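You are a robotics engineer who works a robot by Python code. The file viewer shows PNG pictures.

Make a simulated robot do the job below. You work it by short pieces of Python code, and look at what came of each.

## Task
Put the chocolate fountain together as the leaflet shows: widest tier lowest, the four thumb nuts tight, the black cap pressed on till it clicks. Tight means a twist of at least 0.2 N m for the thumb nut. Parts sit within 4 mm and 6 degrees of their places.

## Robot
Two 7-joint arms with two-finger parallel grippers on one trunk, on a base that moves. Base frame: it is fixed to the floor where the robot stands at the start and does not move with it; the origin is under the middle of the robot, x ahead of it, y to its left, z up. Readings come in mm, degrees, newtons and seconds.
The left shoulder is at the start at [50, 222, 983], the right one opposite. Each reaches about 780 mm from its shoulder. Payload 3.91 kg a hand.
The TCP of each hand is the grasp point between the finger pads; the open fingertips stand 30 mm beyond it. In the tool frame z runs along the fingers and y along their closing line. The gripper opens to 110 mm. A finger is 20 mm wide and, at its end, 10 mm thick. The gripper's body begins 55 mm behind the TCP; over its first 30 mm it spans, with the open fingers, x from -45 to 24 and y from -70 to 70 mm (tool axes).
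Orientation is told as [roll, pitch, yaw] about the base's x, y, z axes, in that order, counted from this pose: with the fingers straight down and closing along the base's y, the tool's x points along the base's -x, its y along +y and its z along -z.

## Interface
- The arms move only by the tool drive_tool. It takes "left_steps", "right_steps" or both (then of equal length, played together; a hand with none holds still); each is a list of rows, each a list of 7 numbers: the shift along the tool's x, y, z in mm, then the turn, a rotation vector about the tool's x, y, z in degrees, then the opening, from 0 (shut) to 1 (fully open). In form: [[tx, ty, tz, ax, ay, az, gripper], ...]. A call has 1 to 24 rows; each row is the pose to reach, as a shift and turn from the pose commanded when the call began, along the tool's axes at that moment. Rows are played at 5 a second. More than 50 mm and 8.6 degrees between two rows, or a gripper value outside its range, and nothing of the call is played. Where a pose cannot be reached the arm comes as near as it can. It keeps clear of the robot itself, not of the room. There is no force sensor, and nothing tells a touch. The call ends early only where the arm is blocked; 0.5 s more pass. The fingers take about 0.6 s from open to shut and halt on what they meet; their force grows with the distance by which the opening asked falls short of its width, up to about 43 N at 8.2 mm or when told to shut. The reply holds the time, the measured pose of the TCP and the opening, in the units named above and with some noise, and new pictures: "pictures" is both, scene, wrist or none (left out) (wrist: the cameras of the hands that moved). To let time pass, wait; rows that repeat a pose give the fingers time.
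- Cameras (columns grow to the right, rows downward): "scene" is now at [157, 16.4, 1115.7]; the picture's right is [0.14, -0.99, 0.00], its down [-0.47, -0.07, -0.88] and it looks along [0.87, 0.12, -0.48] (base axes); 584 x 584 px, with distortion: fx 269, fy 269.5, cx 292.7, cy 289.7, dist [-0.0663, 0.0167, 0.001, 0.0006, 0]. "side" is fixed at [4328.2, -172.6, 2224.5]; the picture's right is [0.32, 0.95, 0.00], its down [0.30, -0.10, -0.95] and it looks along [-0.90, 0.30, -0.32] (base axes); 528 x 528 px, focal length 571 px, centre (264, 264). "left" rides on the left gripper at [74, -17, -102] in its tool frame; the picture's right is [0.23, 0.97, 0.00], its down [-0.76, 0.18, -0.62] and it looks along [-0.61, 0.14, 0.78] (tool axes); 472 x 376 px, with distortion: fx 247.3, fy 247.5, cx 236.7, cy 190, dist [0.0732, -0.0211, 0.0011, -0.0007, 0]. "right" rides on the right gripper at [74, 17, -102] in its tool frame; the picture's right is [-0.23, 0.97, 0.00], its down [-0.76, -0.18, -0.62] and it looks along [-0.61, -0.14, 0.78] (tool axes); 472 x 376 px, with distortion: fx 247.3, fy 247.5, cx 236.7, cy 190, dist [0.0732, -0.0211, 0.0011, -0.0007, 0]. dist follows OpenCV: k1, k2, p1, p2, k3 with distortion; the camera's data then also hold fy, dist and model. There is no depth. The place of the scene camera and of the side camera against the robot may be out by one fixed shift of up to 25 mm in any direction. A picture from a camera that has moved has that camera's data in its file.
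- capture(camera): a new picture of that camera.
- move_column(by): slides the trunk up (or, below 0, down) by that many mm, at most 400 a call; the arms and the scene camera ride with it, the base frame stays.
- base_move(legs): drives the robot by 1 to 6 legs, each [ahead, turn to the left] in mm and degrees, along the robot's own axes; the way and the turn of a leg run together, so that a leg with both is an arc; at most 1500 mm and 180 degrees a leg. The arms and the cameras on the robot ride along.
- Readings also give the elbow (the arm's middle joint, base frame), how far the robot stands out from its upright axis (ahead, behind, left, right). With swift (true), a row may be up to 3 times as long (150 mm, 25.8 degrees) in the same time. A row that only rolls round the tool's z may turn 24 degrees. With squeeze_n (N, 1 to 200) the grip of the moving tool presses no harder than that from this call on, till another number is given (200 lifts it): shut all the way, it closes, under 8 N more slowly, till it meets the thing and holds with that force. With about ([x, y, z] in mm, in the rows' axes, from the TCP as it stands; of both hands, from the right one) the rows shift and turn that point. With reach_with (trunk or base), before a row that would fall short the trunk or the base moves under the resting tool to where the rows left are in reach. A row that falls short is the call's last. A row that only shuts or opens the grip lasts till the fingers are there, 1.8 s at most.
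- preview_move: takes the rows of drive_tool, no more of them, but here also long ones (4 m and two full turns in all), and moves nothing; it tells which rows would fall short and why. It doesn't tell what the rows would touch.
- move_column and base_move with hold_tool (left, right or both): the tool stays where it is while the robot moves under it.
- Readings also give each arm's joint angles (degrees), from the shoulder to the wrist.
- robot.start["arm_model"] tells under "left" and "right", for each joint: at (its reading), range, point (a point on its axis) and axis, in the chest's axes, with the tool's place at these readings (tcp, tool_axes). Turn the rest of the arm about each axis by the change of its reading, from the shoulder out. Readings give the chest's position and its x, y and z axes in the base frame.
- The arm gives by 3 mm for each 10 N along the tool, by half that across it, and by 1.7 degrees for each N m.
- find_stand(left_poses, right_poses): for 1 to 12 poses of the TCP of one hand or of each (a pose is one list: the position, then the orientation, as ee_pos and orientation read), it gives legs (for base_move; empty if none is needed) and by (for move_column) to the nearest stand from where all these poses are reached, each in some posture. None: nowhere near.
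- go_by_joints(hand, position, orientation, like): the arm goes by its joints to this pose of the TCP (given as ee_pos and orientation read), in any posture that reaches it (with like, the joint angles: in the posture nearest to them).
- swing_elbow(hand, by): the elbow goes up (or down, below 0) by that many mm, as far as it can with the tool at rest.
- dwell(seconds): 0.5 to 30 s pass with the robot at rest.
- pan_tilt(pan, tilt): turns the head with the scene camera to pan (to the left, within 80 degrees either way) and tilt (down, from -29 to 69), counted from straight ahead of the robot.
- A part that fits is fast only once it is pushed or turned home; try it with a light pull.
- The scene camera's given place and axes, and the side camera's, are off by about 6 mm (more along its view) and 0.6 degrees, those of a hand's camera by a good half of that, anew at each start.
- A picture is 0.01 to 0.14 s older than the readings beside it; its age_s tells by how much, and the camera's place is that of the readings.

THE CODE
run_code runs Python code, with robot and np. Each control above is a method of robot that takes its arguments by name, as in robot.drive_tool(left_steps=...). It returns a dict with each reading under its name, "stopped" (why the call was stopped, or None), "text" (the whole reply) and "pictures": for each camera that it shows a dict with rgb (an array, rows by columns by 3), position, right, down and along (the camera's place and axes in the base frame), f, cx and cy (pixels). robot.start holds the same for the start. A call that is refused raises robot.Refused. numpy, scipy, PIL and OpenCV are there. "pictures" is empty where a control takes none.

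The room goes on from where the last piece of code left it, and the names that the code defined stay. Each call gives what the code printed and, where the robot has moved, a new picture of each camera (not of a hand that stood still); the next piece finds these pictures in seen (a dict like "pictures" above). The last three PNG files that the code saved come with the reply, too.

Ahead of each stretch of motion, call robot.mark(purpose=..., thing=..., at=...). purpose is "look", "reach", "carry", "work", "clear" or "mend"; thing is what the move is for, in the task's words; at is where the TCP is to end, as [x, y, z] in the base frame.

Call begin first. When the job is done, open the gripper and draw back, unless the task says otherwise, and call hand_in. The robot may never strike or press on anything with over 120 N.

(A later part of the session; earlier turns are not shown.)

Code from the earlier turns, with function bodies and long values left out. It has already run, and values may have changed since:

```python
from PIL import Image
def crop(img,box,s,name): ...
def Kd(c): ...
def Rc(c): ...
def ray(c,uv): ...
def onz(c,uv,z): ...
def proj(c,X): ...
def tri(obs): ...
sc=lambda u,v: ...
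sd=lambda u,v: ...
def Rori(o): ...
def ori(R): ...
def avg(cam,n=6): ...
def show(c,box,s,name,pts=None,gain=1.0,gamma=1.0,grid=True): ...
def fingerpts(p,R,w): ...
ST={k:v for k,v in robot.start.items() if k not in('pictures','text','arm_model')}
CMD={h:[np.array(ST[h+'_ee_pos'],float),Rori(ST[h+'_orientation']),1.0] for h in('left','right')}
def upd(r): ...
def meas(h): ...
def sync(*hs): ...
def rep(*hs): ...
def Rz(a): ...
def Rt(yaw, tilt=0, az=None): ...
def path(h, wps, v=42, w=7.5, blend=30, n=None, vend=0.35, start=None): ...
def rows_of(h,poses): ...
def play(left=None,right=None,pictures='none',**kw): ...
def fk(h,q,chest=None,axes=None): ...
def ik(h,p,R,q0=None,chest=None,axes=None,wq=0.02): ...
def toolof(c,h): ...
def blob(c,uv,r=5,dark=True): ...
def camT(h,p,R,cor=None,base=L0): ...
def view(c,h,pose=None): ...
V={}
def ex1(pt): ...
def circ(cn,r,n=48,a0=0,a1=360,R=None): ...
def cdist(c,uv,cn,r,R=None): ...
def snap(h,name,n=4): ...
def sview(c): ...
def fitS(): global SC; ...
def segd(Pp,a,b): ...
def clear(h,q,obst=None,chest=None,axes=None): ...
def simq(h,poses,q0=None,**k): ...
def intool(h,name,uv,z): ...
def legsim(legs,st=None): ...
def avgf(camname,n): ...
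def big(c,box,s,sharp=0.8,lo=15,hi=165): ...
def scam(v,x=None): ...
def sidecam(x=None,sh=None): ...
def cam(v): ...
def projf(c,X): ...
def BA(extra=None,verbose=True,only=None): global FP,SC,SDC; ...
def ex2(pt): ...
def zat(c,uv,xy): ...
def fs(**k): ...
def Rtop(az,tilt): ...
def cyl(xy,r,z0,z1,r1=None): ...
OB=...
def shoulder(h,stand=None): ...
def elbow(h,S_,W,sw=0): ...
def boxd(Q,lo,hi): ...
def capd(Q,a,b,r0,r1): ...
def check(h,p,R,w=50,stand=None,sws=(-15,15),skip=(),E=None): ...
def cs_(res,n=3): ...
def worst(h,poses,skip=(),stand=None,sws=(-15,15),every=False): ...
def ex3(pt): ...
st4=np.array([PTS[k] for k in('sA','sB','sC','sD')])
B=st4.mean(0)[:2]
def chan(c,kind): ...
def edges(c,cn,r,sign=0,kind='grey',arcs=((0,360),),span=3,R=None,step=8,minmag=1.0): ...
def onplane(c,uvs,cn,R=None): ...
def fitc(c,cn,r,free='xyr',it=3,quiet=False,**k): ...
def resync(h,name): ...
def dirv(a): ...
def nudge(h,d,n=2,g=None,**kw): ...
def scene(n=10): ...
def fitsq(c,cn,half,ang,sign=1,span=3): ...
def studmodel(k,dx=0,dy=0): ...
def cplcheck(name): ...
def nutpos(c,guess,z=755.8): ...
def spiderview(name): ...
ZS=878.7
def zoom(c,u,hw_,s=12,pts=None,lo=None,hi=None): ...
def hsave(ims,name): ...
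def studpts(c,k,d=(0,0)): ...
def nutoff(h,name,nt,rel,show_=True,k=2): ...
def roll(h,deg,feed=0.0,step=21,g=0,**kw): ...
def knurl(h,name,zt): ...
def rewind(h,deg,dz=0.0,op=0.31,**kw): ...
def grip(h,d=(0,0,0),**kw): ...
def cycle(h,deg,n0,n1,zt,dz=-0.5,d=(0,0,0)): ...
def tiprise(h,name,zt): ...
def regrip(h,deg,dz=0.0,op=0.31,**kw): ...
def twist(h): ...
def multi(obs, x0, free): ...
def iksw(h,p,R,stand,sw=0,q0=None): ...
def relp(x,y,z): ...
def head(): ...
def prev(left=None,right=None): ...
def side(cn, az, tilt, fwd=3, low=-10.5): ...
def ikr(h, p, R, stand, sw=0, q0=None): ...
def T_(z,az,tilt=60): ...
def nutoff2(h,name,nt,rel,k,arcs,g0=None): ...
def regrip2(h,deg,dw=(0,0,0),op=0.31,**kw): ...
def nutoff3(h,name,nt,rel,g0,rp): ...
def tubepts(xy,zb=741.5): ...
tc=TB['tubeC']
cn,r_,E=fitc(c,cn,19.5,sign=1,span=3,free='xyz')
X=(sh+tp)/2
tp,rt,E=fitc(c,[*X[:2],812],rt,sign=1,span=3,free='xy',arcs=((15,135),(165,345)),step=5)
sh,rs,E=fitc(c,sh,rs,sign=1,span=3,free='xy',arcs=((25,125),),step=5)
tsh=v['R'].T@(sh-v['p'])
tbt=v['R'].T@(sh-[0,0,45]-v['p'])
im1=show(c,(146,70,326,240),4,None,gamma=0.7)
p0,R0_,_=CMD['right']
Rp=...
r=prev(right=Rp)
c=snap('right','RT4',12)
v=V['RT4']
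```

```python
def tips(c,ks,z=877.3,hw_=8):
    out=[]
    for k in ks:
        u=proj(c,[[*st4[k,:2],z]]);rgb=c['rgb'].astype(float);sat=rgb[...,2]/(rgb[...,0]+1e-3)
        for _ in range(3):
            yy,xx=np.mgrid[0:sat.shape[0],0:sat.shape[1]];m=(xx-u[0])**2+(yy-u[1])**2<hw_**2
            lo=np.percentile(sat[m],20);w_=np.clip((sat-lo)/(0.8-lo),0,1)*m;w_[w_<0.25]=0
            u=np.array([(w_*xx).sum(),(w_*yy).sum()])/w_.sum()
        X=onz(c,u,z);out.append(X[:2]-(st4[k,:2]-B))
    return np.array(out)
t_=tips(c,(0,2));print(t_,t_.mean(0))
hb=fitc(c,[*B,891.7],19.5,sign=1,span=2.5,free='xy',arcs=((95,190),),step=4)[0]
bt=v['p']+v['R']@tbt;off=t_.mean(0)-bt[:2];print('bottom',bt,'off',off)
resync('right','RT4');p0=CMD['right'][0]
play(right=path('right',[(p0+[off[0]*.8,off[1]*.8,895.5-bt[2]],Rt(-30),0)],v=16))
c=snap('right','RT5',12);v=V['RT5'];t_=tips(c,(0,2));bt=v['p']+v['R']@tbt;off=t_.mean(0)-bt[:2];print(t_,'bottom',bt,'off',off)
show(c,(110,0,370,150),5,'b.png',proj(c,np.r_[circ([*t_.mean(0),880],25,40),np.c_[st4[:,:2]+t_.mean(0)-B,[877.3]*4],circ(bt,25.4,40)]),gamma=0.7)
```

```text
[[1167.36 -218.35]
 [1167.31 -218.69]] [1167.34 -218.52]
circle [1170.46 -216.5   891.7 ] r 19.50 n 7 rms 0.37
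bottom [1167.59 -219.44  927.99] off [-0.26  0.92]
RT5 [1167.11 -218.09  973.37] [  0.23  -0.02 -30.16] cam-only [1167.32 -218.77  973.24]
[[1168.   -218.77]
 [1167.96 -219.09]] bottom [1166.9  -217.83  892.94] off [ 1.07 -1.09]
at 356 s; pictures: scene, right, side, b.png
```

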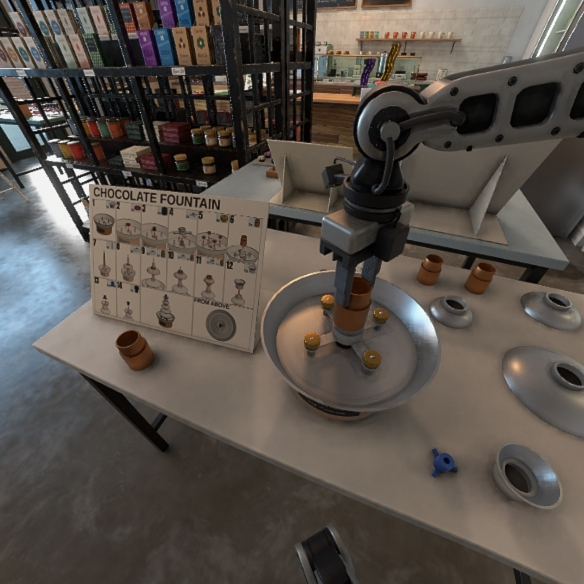

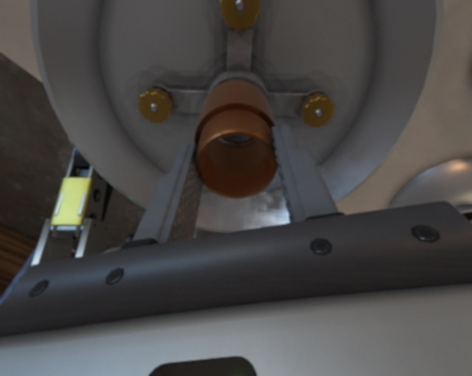

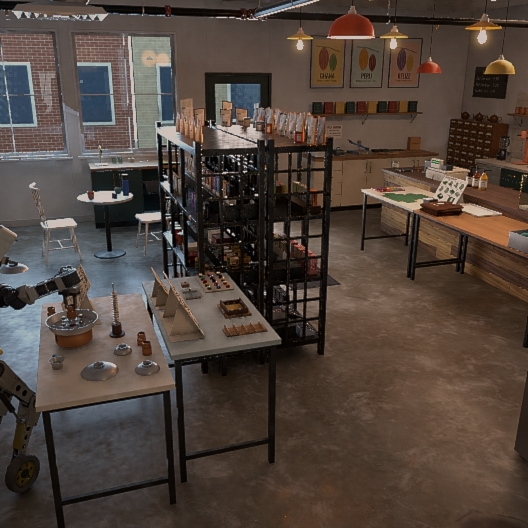

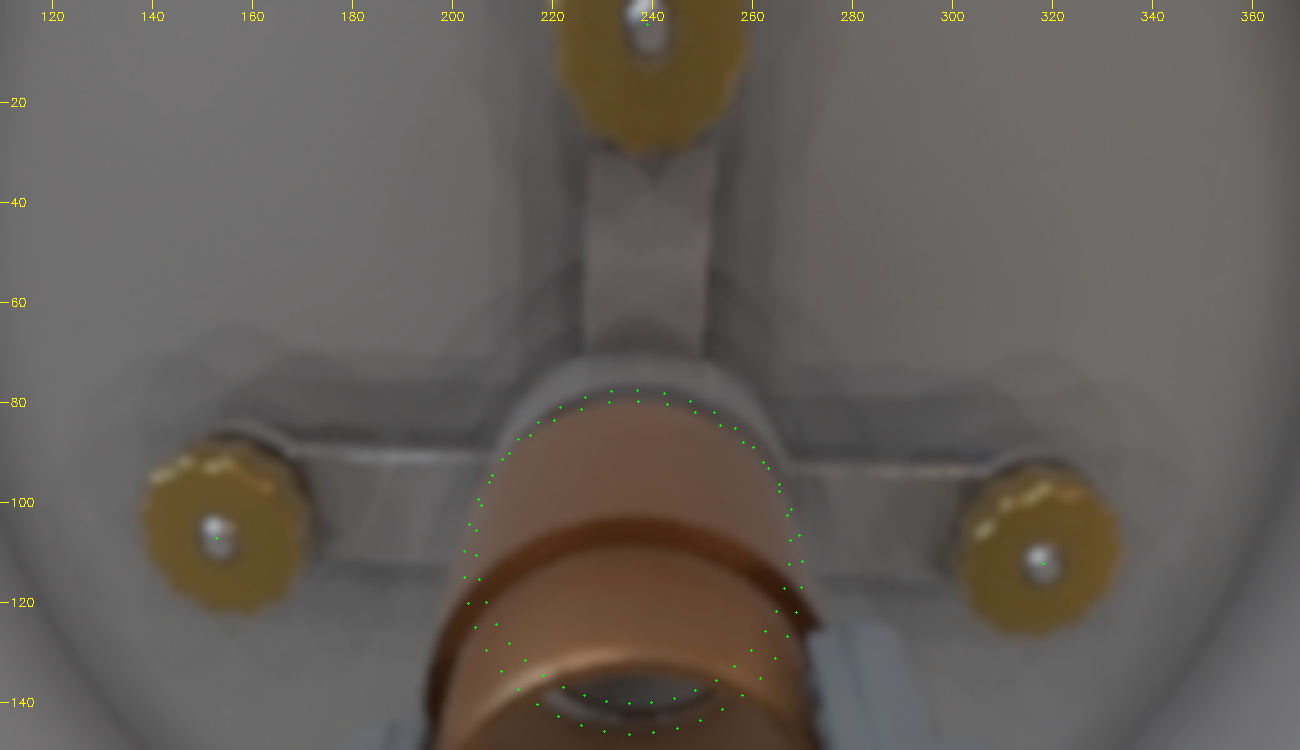

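```python
p0,R0_,_=CMD['right'];d=np.array([1.0,-1.0,0])
play(right=[(p0+d,R0_,0),(p0+d+[0,0,-3],R0_,0),(p0+d+[0,0,-7],R0_,0)])
c=snap('right','RT6',6);v=V['RT6'];bt=v['p']+v['R']@tbt;print('cmd',CMD['right'][0],'bottom',bt,'off',tips(c,(0,2)).mean(0)-bt[:2])
if bt[2]<888.5:
    nudge('right',[0,0,877.5-bt[2]],n=2)
    c=snap('right','RT7',8);v=V['RT7'];bt=v['p']+v['R']@tbt;print('cmd',CMD['right'][0],'bottom',bt,'off',tips(c,(0,2)).mean(0)-bt[:2])
show(c,(110,30,370,210),4,'b.png',proj(c,circ(bt,25.4,40)),gamma=0.7)
s=scene(8);u=proj(s,[[*B,900]]);show(s,(u[0]-45,u[1]-50,u[0]+45,u[1]+40),9,'a.png',proj(s,tubepts(B,880)))
```

```text
RT6 [1169.43 -217.74  967.28] [  0.51   0.48 -30.15] cam-only [1168.76 -218.39  967.05]
cmd [1168.78 -219.37  968.93] bottom [1168.81 -216.8   886.86] off [-0.04 -1.31]
RT7 [1169.39 -218.71  961.92] [  0.66   0.43 -30.18] cam-only [1169.08 -217.92  961.64]
cmd [1168.78 -219.37  959.57] bottom [1168.94 -217.63  881.5 ] off [-0.13 -1.21]
at 358 s; pictures: scene, right, side, b.png, a.png
```

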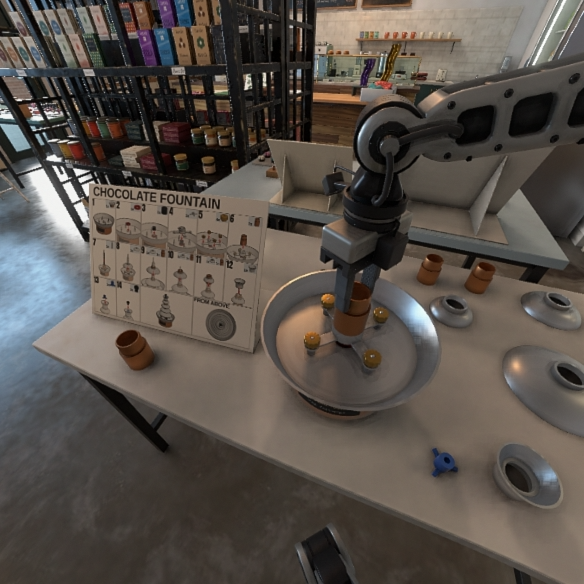

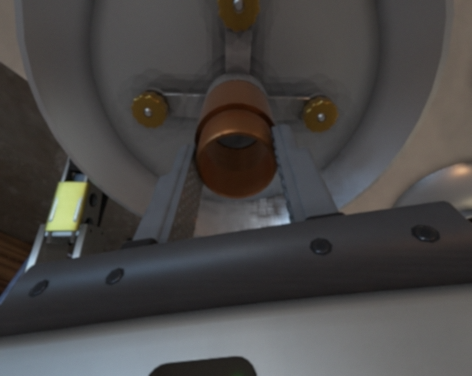

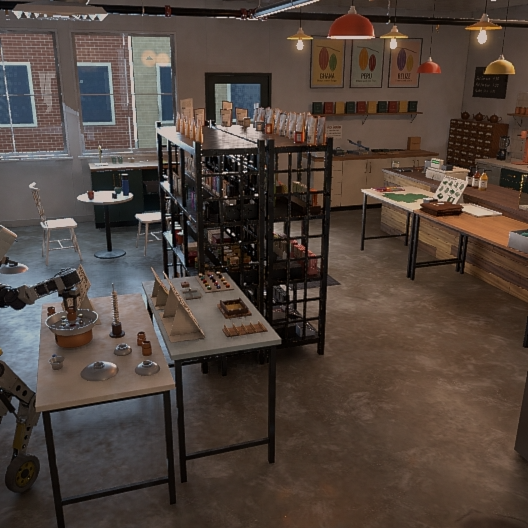

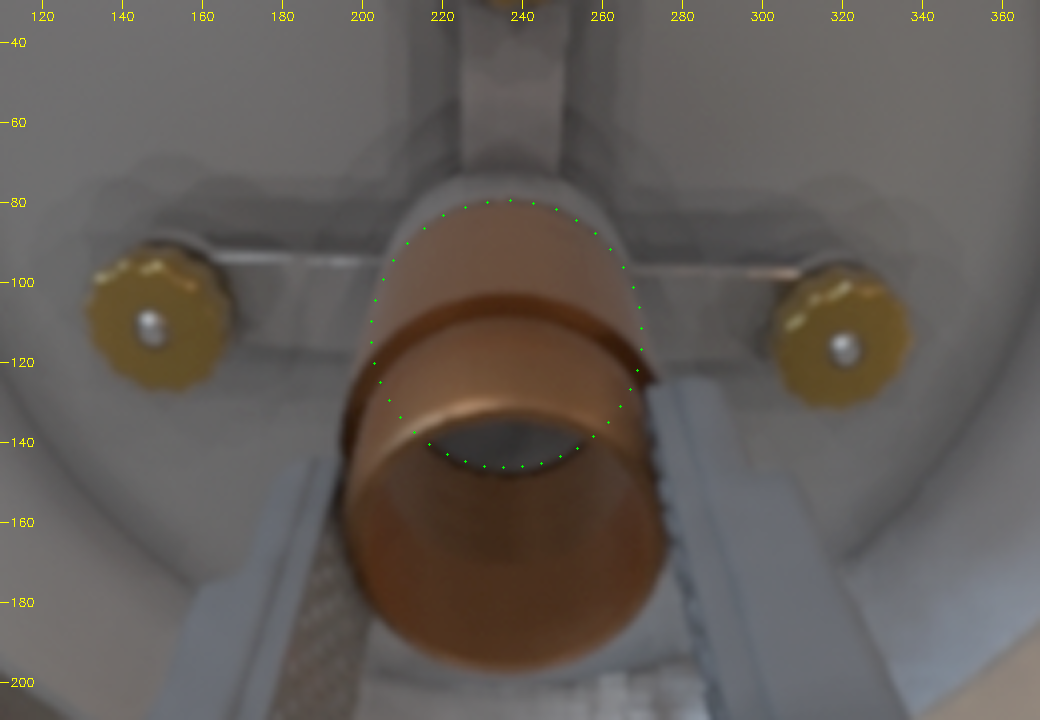

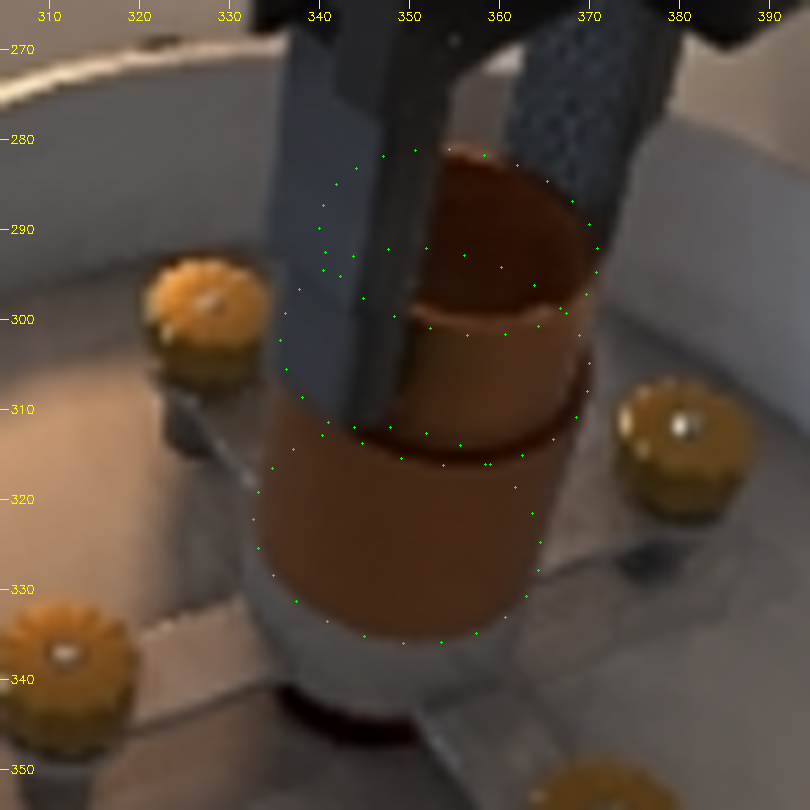

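```python
robot.mark(purpose='clear',thing='tube',at=[1169,-218,1075])
p0,R0_,_=CMD['right']
play(right=[(p0+[0,0,1.5],R0_,0.58),(p0+[0,0,3],R0_,0.58)])
r=upd(robot.move_column(by=120));sync();CMD['left'][2]=0;CMD['right'][2]=0.58;rep()
OB['tube1']=cyl(B,25.5,880,952)
s=scene(12);V['S_3']=s;u=proj(s,[[*B,900]]);im1=show(s,(u[0]-40,u[1]-45,u[0]+40,u[1]+35),9,None,proj(s,tubepts(B,880)))
u=proj(s,[[1160,23,1000]]);im2=show(s,(u[0]-40,u[1]-45,u[0]+40,u[1]+35),9,None,proj(s,[[1160,23,1065],[1160,23,1016]]))
Image.fromarray(np.hstack([im1,im2])).save('a.png')
c=snap('right','RT8',8);show(c,(150,0,330,140),6,'b.png',proj(c,tubepts(B,880)),gamma=0.7)
```

```text
left pos [750.7, -541.8, 1240.8] ori [-0.1, 59.9, -50.7] w 52.0 | cmd [ 750.7 -541.8 1240.8] [ -0.1  59.9 -50.7] 
    q [103.3, 78.6, -79.5, 133.7, 61.3, -66.9, -125.0] elb [819.9, -942.3, 1255.7]
right pos [1169.5, -219.6, 1080.5] ori [0.4, 0.0, -30.1] w 64.0 | cmd [1169.5 -219.6 1080.5] [  0.4   0.  -30.1] 
    q [-48.8, 123.1, 48.0, 119.7, -74.3, 75.2, 38.7] elb [1450.4, -197.5, 1339.6]
t 360.6 base [1266.6, -662.1, 136.0] chest [1261.1, -663.3, 1233.5] out [487.0, 293.0, 573.0, 536.0]
RT8 [1169.07 -218.94 1080.08] [  0.41   0.04 -30.09] cam-only [1168.64 -218.28 1079.66]
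at 361 s; pictures: scene, right, left, side, a.png, b.png
```

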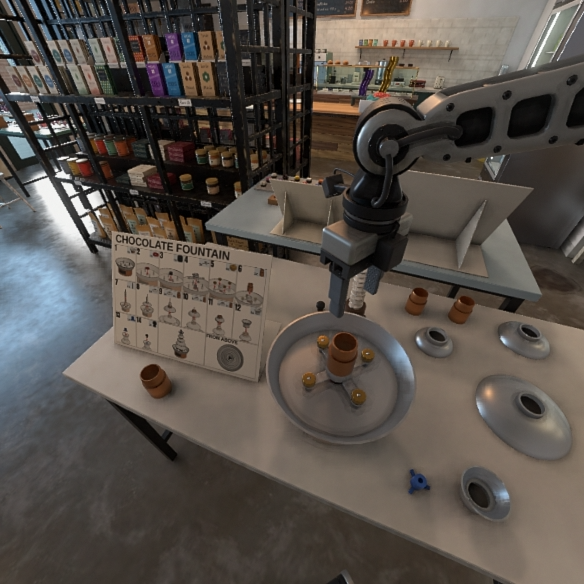

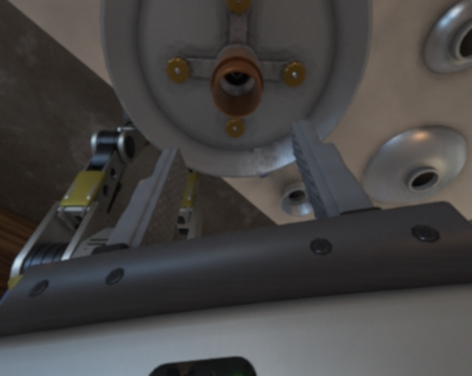

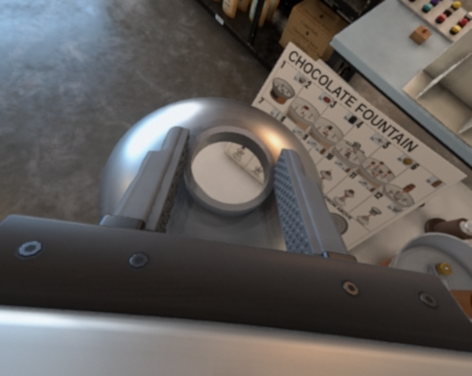

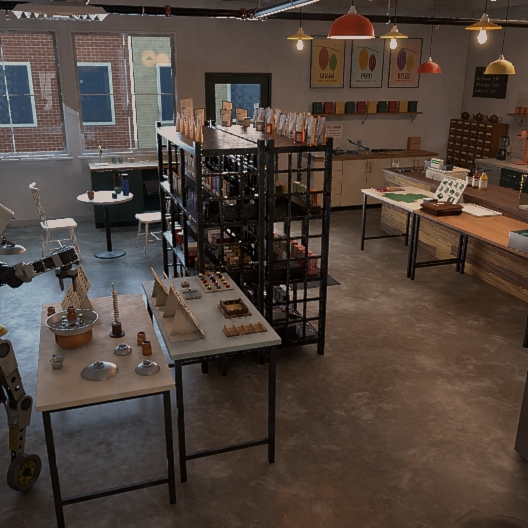

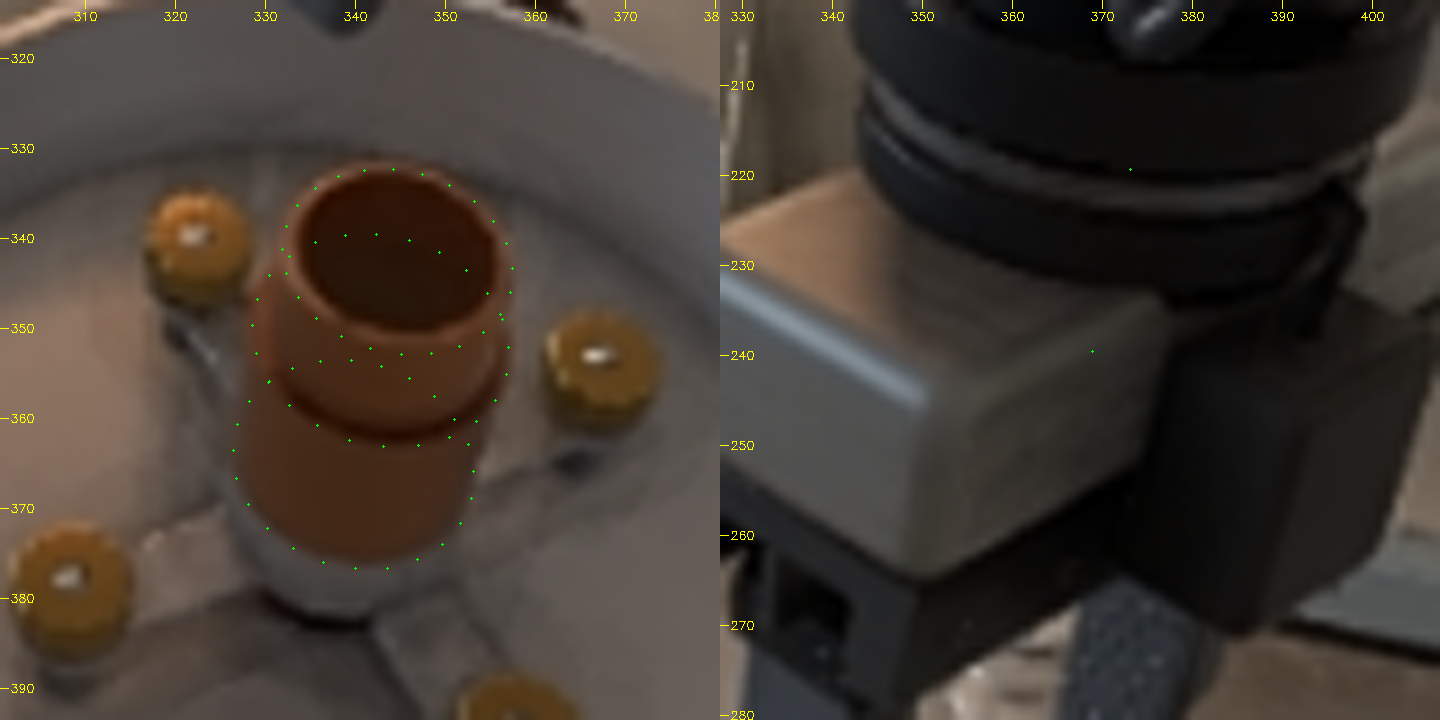

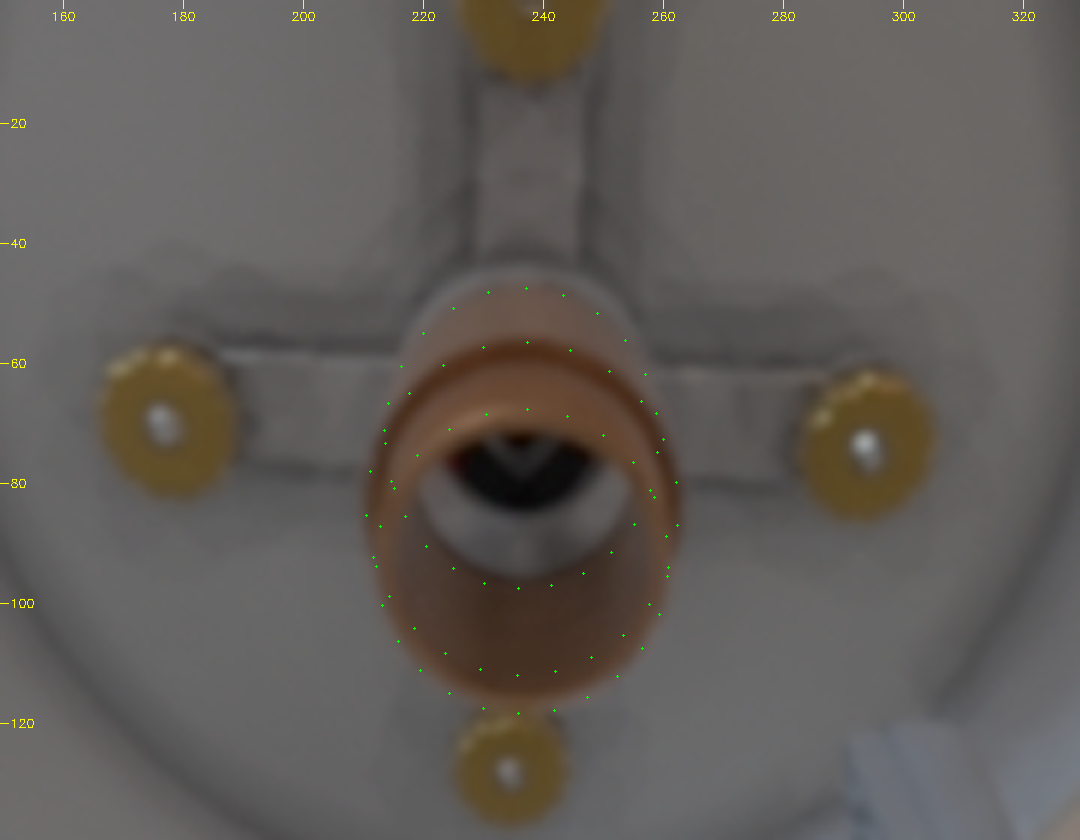

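```python
ims=[]
for nm in('S_2','S_B'):
    s=V[nm];u=proj(s,[[1160,23,1040]]);ims.append(show(s,(int(u[0])-22,int(u[1])-22,int(u[0])+22,int(u[1])+22),16,None,proj(s,[[1160,23,1065],[1160,23,1040],[1160,23,1016]])))
Image.fromarray(np.hstack(ims)).save('a.png')
p0,R0_,_=CMD['right']
Rp=path('right',[([1165,-110,1118],Rt(0),0.45),([1160,23,1118],Rt(30),0.35)],v=38,blend=30)
worst('right',Rp,sws=(0,40));r=prev(right=Rp+[(np.array([1160,23,1060.]),Rt(30),0.3)])
test=Rp+path('right',[([1160,23,1060],Rt(30),0),([1160,23,1160],Rt(30),0),([1163,-60,1270],Rt(30),0),([*B,1285],Rt(30),0),([*B,1170],Rt(30),0)],start=Rp[-1]);r=prev(right=test)
```

```text
d 340..544 pitch 97 | auger:fing 22@8 tube1:fing 103@0 spider:fing 163@0 auger:body 170@0 nuts:fing 179@0
PREVIEW every row is in reach
PREVIEW every row is in reach
at 361 s; pictures: scene, side, a.png
```

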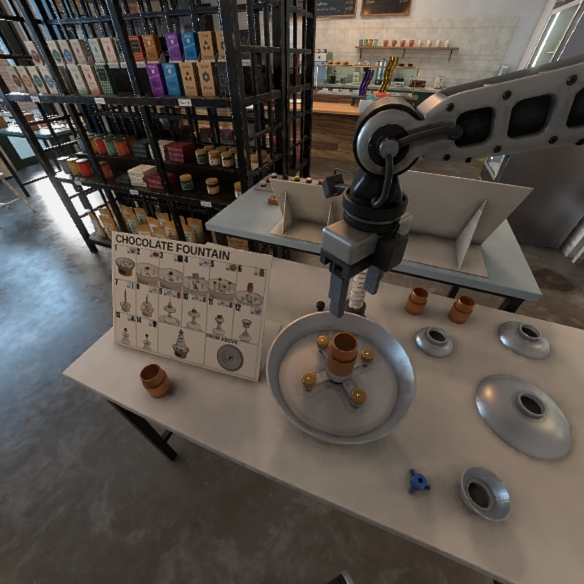

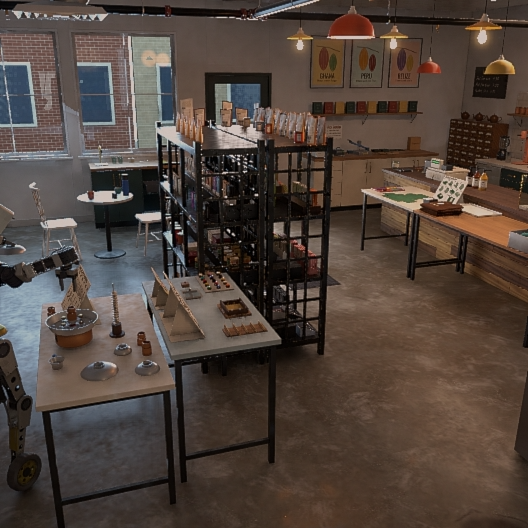

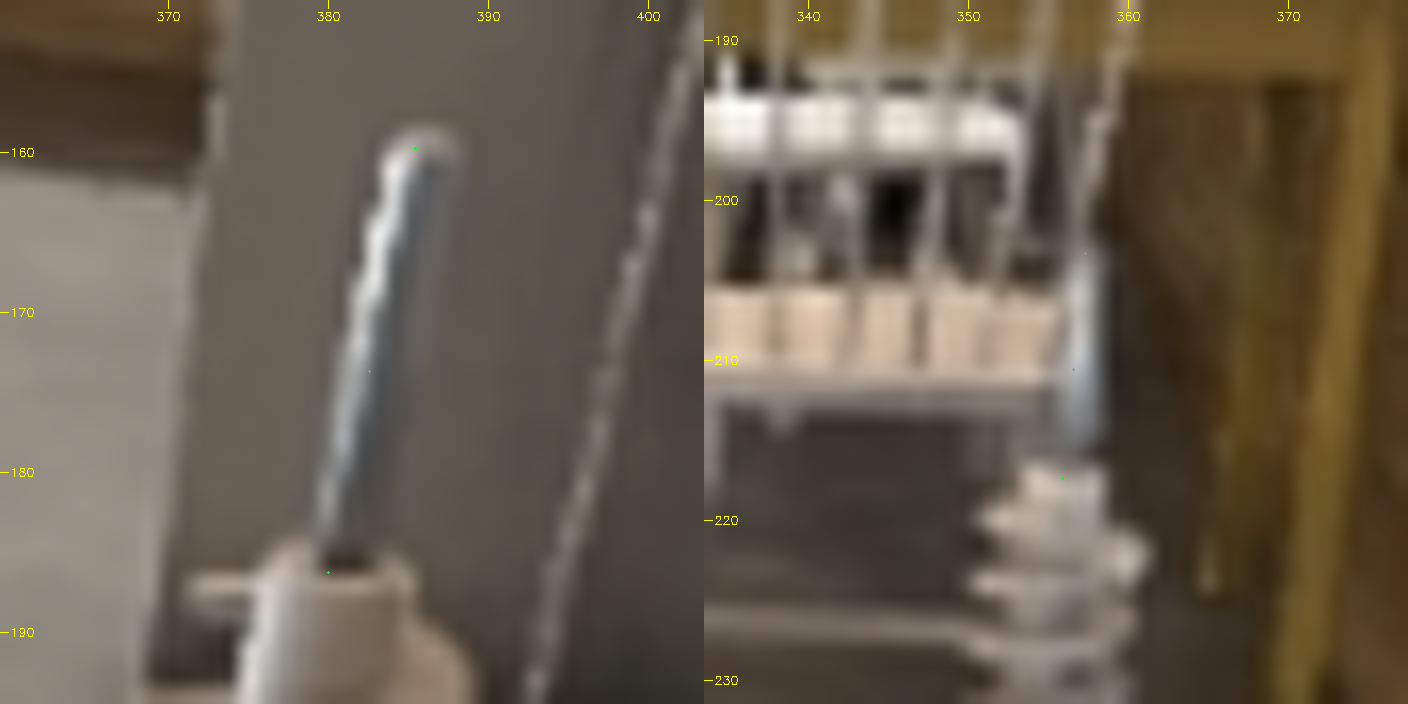

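```python
robot.mark(purpose='reach',thing='auger',at=[1161,23,1058])
Rp=path('right',[([1165,-110,1120],Rt(0),0.45),([1161,23,1116],Rt(30),0.35)],v=38,blend=30)
play(right=Rp);rep('right')
c=snap('right','RG1',10);v=V['RG1']
show(c,(166,20,306,190),6,'a.png',proj(c,np.r_[circ([1161,23,1066],4.5,12),circ([1161,23,1018],10,20),circ([1160,23,815],25,30)]),gamma=0.8)
s=scene(10);V['S_4']=s;u=proj(s,[[1161,23,1050]]);show(s,(u[0]-35,u[1]-40,u[0]+35,u[1]+40),11,'b.png',proj(s,[[1161,23,1066],[1161,23,1018],v['p']+v['R']@[0,0,30]]))
```

```text
right pos [1159.5, 21.6, 1113.9] ori [-0.4, 0.2, 30.2] w 38.0 | cmd [1161.   23. 1116.] [ 0.  0. 30.] 
    q [-65.1, 137.5, 50.8, 51.7, -62.1, 85.4, -72.8] elb [1358.4, -184.0, 1321.2]
t 363.3 base [1266.6, -662.1, 136.0] chest [1262.7, -664.5, 1234.2] out [612.0, 293.0, 573.0, 483.0]
RG1 [1159.46   22.18 1114.06] [-0.4   0.26 30.29] cam-only [1159.41   22.77 1114.22]
at 363 s; pictures: scene, right, side, a.png, b.png
```

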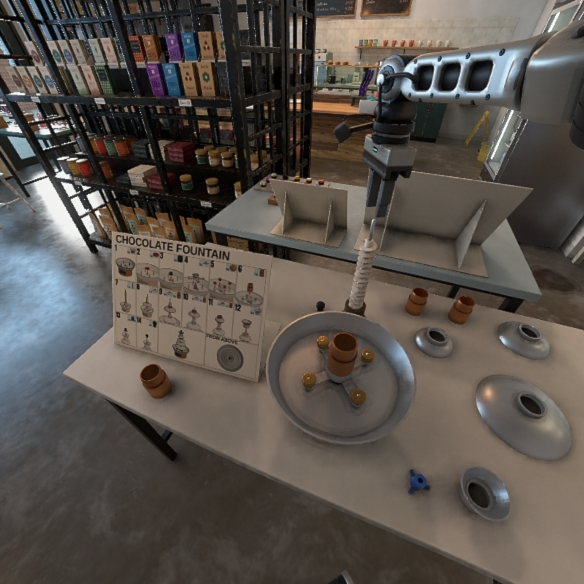

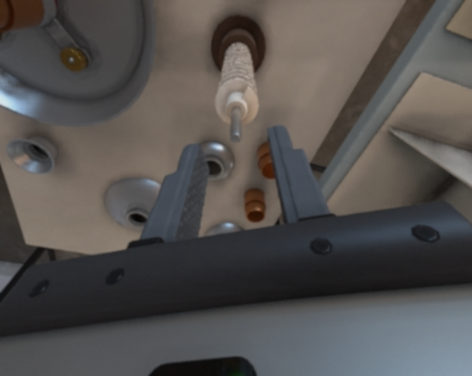

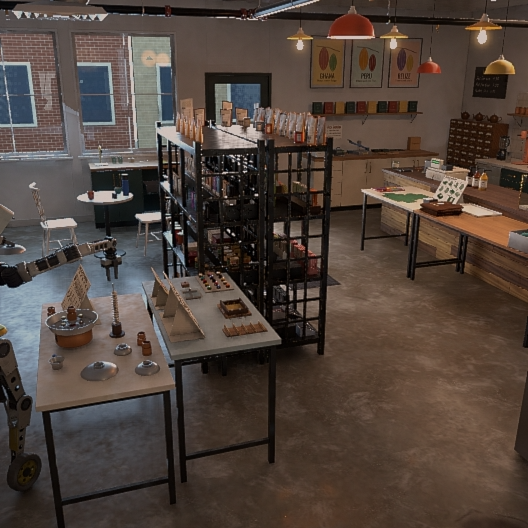

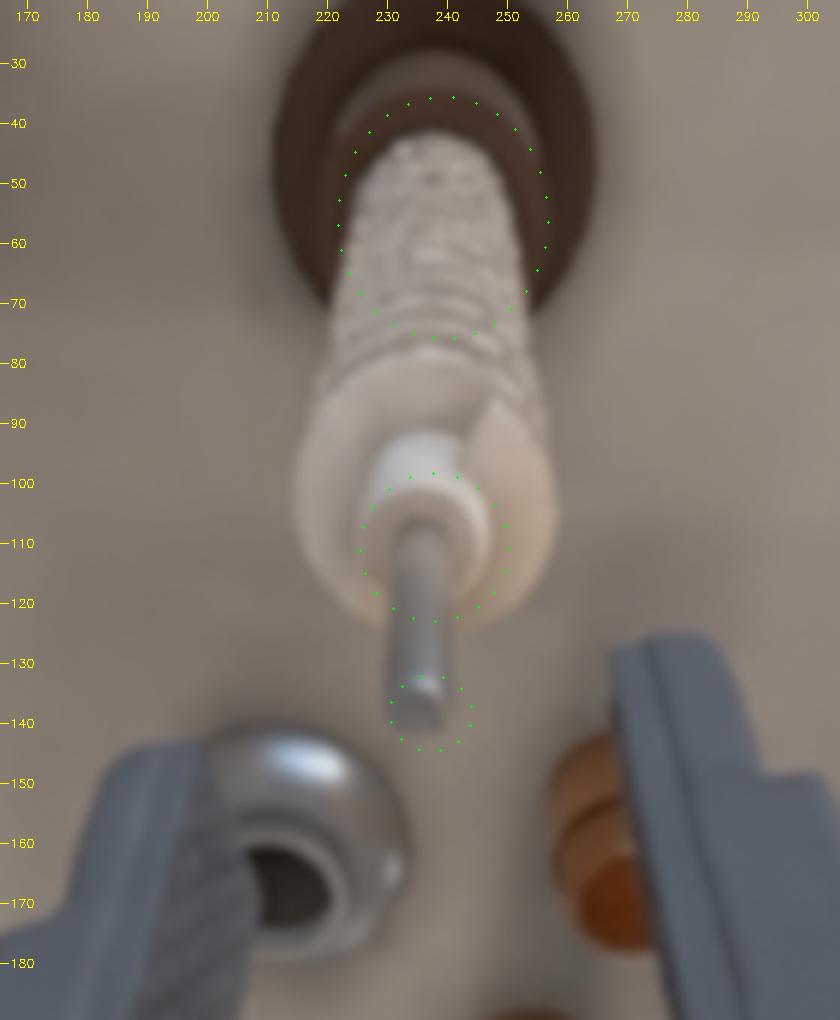

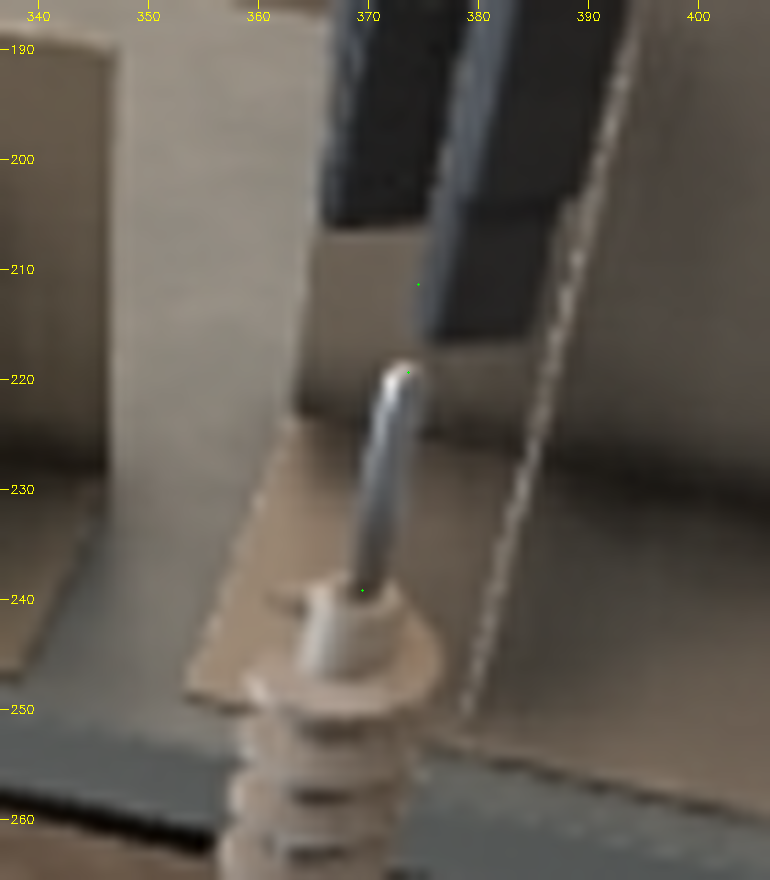

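```python
a=tri([(c,(235.0,137.2)),(s,(373.2,220))]);b=tri([(c,(236.2,110.3)),(s,(369.2,239.8))]);print(a,b)
tp=onz(c,(235.0,137.2),1065.5);bs=onz(c,(236.2,110.3),1017.5);print(tp,bs,onz(c,(237.8,55.5),815))
X=(tp+bs)/2;resync('right','RG1')
Rp=path('right',[([X[0],X[1],1090],Rt(30),0.28),([X[0],X[1],1058],Rt(30),0.22)],v=22,blend=8)
r=prev(right=Rp);assert 'every row' in r['text']
play(right=Rp);rep('right')
c=snap('right','RG2',10);v=V['RG2']
show(c,(176,70,296,200),7,'a.png',proj(c,np.r_[circ([*X[:2],1065.5],3.7,12),circ([*X[:2],1017.5],8.5,20),[v['p']+v['R']@[0,0,z] for z in(-7.5,0,10,20,30,40)]]),gamma=0.8)
```

```text
(array([1160.74,   21.34, 1065.18]), [0.2, 0.2]) (array([1161.02,   21.57, 1017.12]), [0.1, 0.1])
[1160.83   21.37 1065.5 ] [1160.97   21.55 1017.5 ] [1159.13   20.49  815.  ]
PREVIEW every row is in reach
right pos [1161.5, 23.1, 1059.1] ori [0.1, 0.0, 29.7] w 23.7 | cmd [1160.9    21.46 1058.  ] [ 0.  0. 30.] 
    q [-66.9, 138.8, 40.2, 54.1, -55.0, 74.8, -73.4] elb [1353.6, -184.0, 1314.0]
t 364.8 base [1266.6, -662.1, 136.0] chest [1263.8, -663.5, 1235.5] out [612.0, 293.0, 573.0, 481.0]
RG2 [1160.79   23.62 1058.75] [ 0.12  0.06 29.71] cam-only [1160.08   24.14 1058.4 ]
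at 365 s; pictures: scene, right, side, a.png
```

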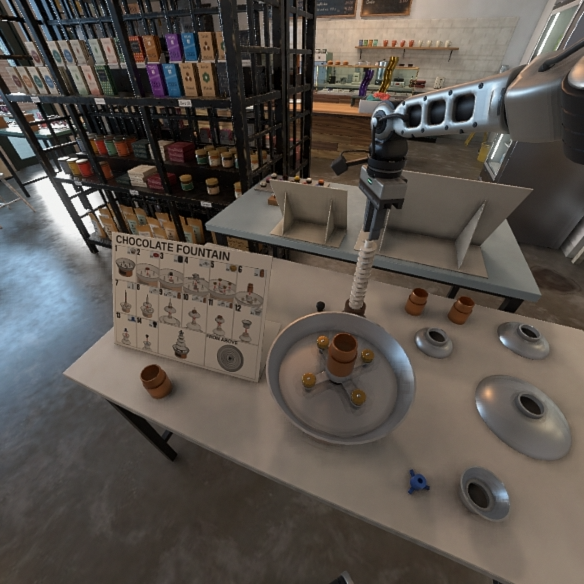

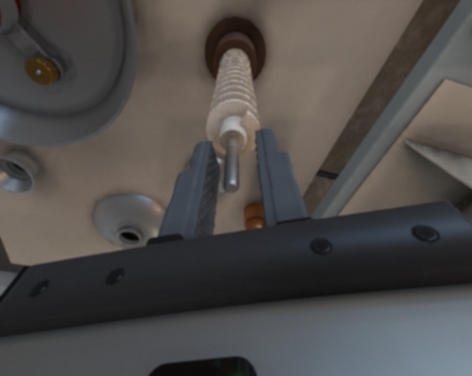

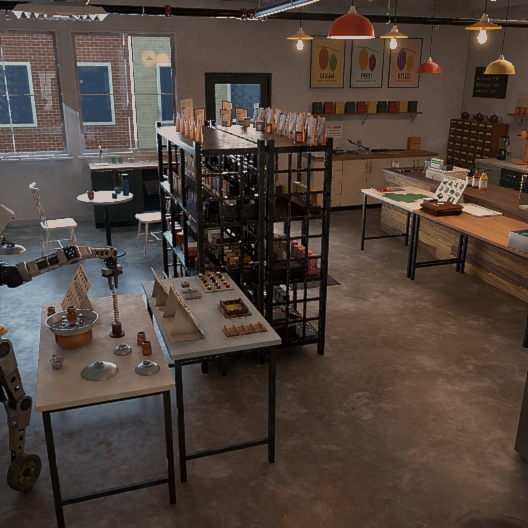

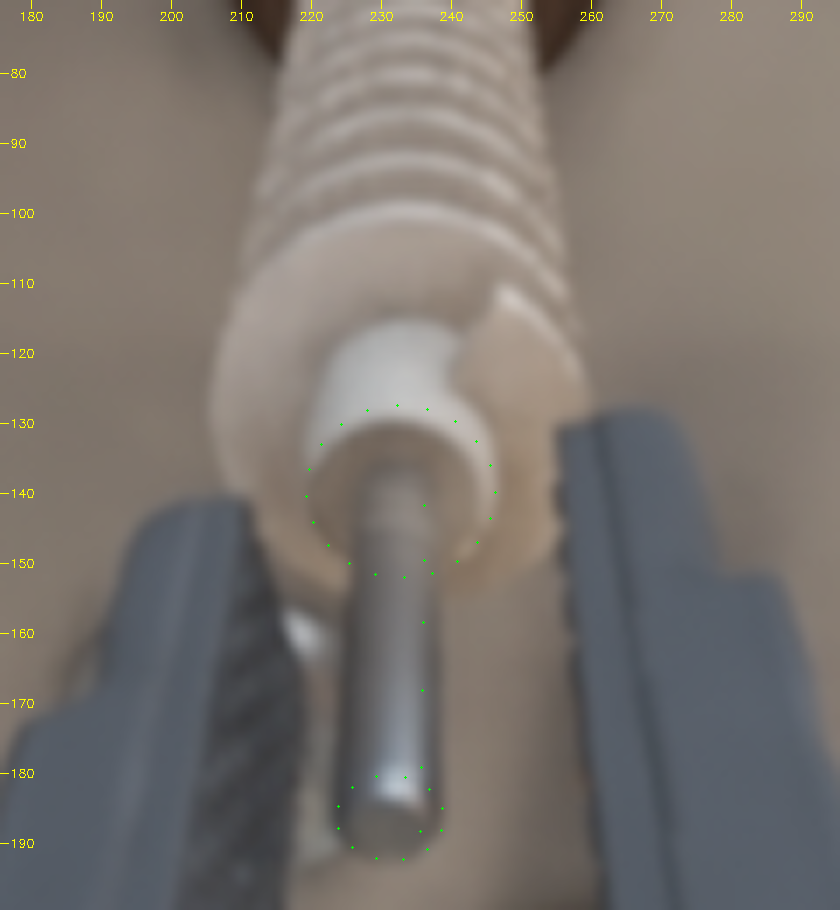

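```python
tp=onz(c,(231.2,187.2),1065.3);d=v['R'].T@(tp-v['p']);print(d)
grip('right',(d[0]*0.8,d[1]*0.85,0));print(ST['right_width'])
c=snap('right','RG3',8);im1=show(c,(176,10,296,200),5,None,gamma=0.8)
assert 4<ST['right_width']<9
robot.mark(purpose='carry',thing='auger',at=[1169,-218,1168])
p0,R0_,_=CMD['right']
play(right=path('right',[(p0+[0,0,25],R0_,0),(p0+[0,0,130],R0_,0)],v=26,blend=0));rep('right')
c=snap('right','RG4',8);v=V['RG4'];Image.fromarray(np.hstack([im1,show(c,(176,10,296,200),5,None,gamma=0.8)])).save('a.png')
s=scene(16);V['S_5']=s;u=proj(s,[[1160,22,870]]);show(s,(u[0]-35,u[1]-40,u[0]+35,u[1]+40),11,'b.png',proj(s,[v['p']+v['R']@[0,0,z] for z in(260,280,300,320)]))
```

```text
[ 0.36 -2.07 -6.55]
7.5
RG3 [1161.26   22.8  1058.76] [ 0.34  0.12 29.81] cam-only [1161.02   23.3  1057.92]
right pos [1163.3, 20.3, 1188.1] ori [0.1, 0.0, 29.6] w 7.5 | cmd [1161.53   19.8  1188.  ] [ 0.  0. 30.] 
    q [-55.4, 142.7, 39.8, 46.4, -52.3, 90.7, -76.6] elb [1346.4, -202.7, 1360.0]
t 367.0 base [1266.6, -662.1, 136.0] chest [1263.8, -663.2, 1235.4] out [608.0, 293.0, 573.0, 471.0]
RG4 [1163.32   21.3  1188.05] [ 0.05  0.04 29.68] cam-only [1163.35   22.31 1187.99]
at 367 s; pictures: scene, right, side, a.png, b.png
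```

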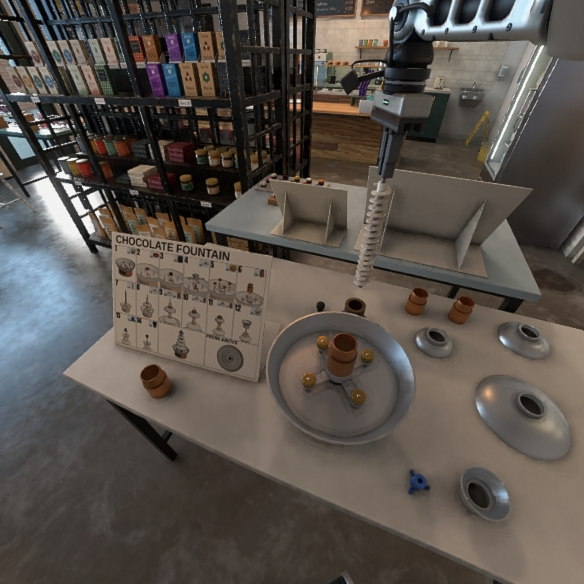

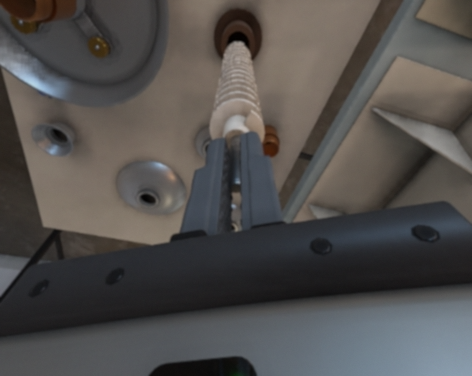

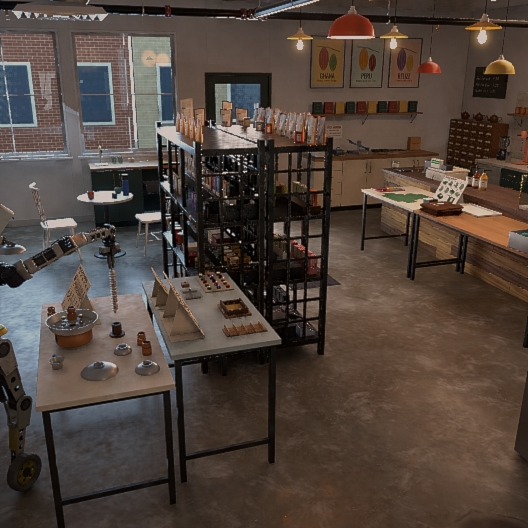

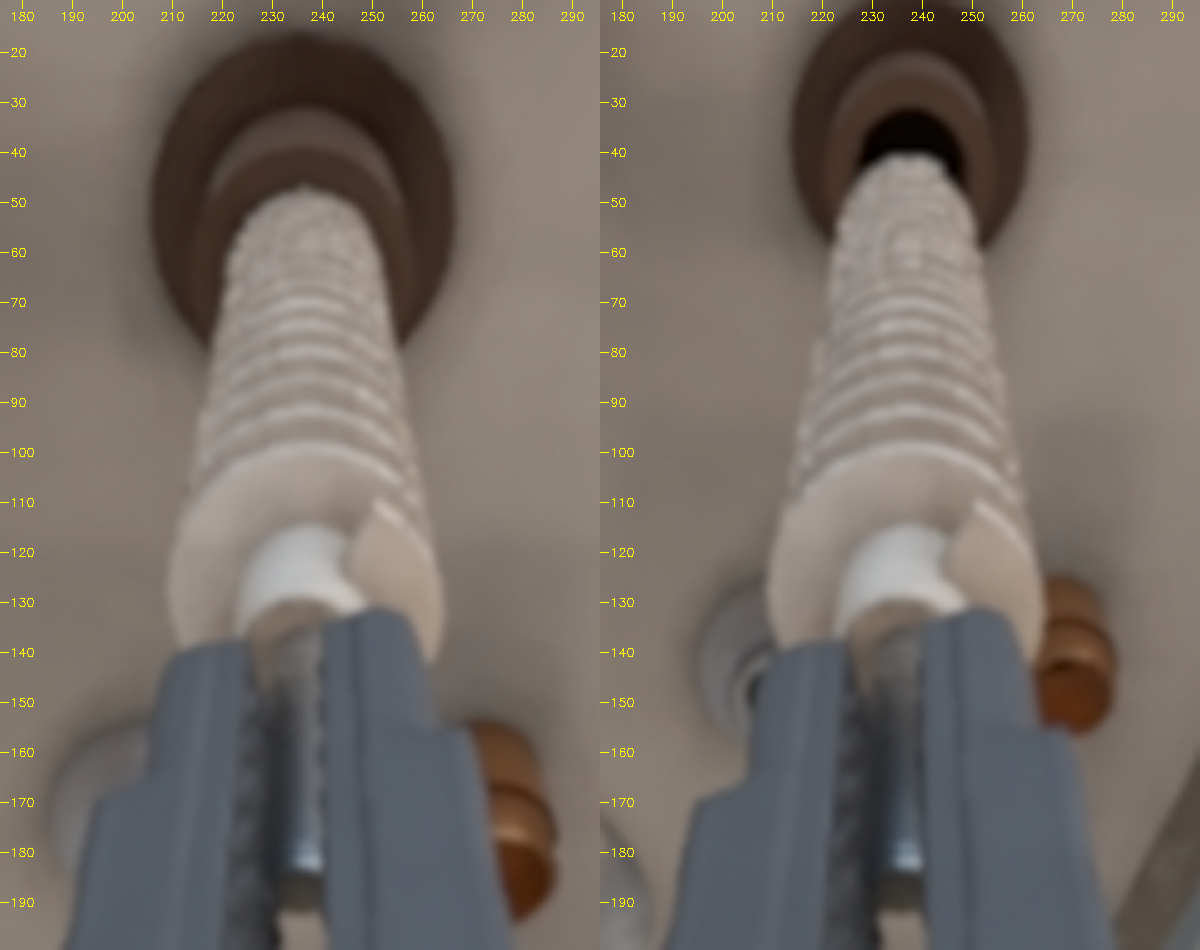

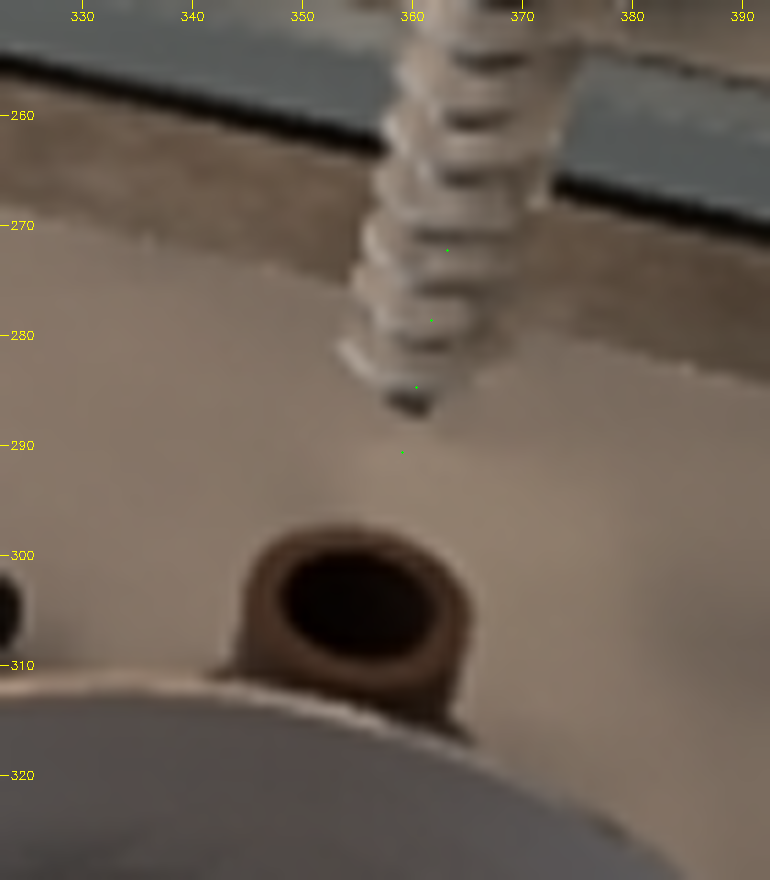

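```python
del OB['auger'];p0,R0_,_=CMD['right']
Rp=path('right',[([1163,-40,1245],Rt(30),0),([1167,-140,1292],Rt(30),0),([*B,1285],Rt(30),0)],v=30,blend=40)
for p,R,g_ in Rp: print((p+R@[0,0,307]).round(0),end=' ')
r=prev(right=Rp);assert 'every row' in r['text']
play(right=Rp);rep('right')
c=snap('right','RG5',12);v=V['RG5']
show(c,(166,0,306,130),7,'a.png',proj(c,np.r_[circ([*B,952],19.5,30),circ([*B,926.5],25.4,30),circ(v['p']+v['R']@[0,0,290],18,30),np.c_[st4[:,:2],[877.3]*4]]),gamma=0.8)
s=scene(20);V['S_6']=s;u=proj(s,[[*B,975]]);show(s,(u[0]-30,u[1]-35,u[0]+30,u[1]+35),13,'b.png',proj(s,np.r_[[v['p']+v['R']@[0,0,z] for z in(260,280,300,320)],circ([*B,952],19.5,20)]))
```

```text
[1162.    8.  892.] [1162.  -12.  911.] [1163.  -32.  929.] [1164.  -54.  944.] [1165.  -78.  956.] [1166. -103.  968.] [1166. -128.  978.] [1167. -153.  983.] [1168. -180.  981.] [1169. -207.  979.] [1169. -218.  978.] PREVIEW every row is in reach
right pos [1169.0, -216.5, 1284.5] ori [0.1, 0.0, 29.6] w 7.5 | cmd [1169.22 -218.15 1285.  ] [ 0.  0. 30.] 
    q [-20.1, 136.6, 42.8, 100.0, -45.2, 93.7, -36.5] elb [1451.9, -268.3, 1442.3]
t 369.6 base [1266.6, -662.1, 136.0] chest [1263.8, -663.3, 1235.3] out [487.0, 293.0, 573.0, 492.0]
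RG5 [1168.01 -216.91 1285.26] [ 0.07  0.07 29.7 ] cam-only [1167.01 -217.32 1286.01]
at 370 s; pictures: scene, right, side, a.png, b.png
```

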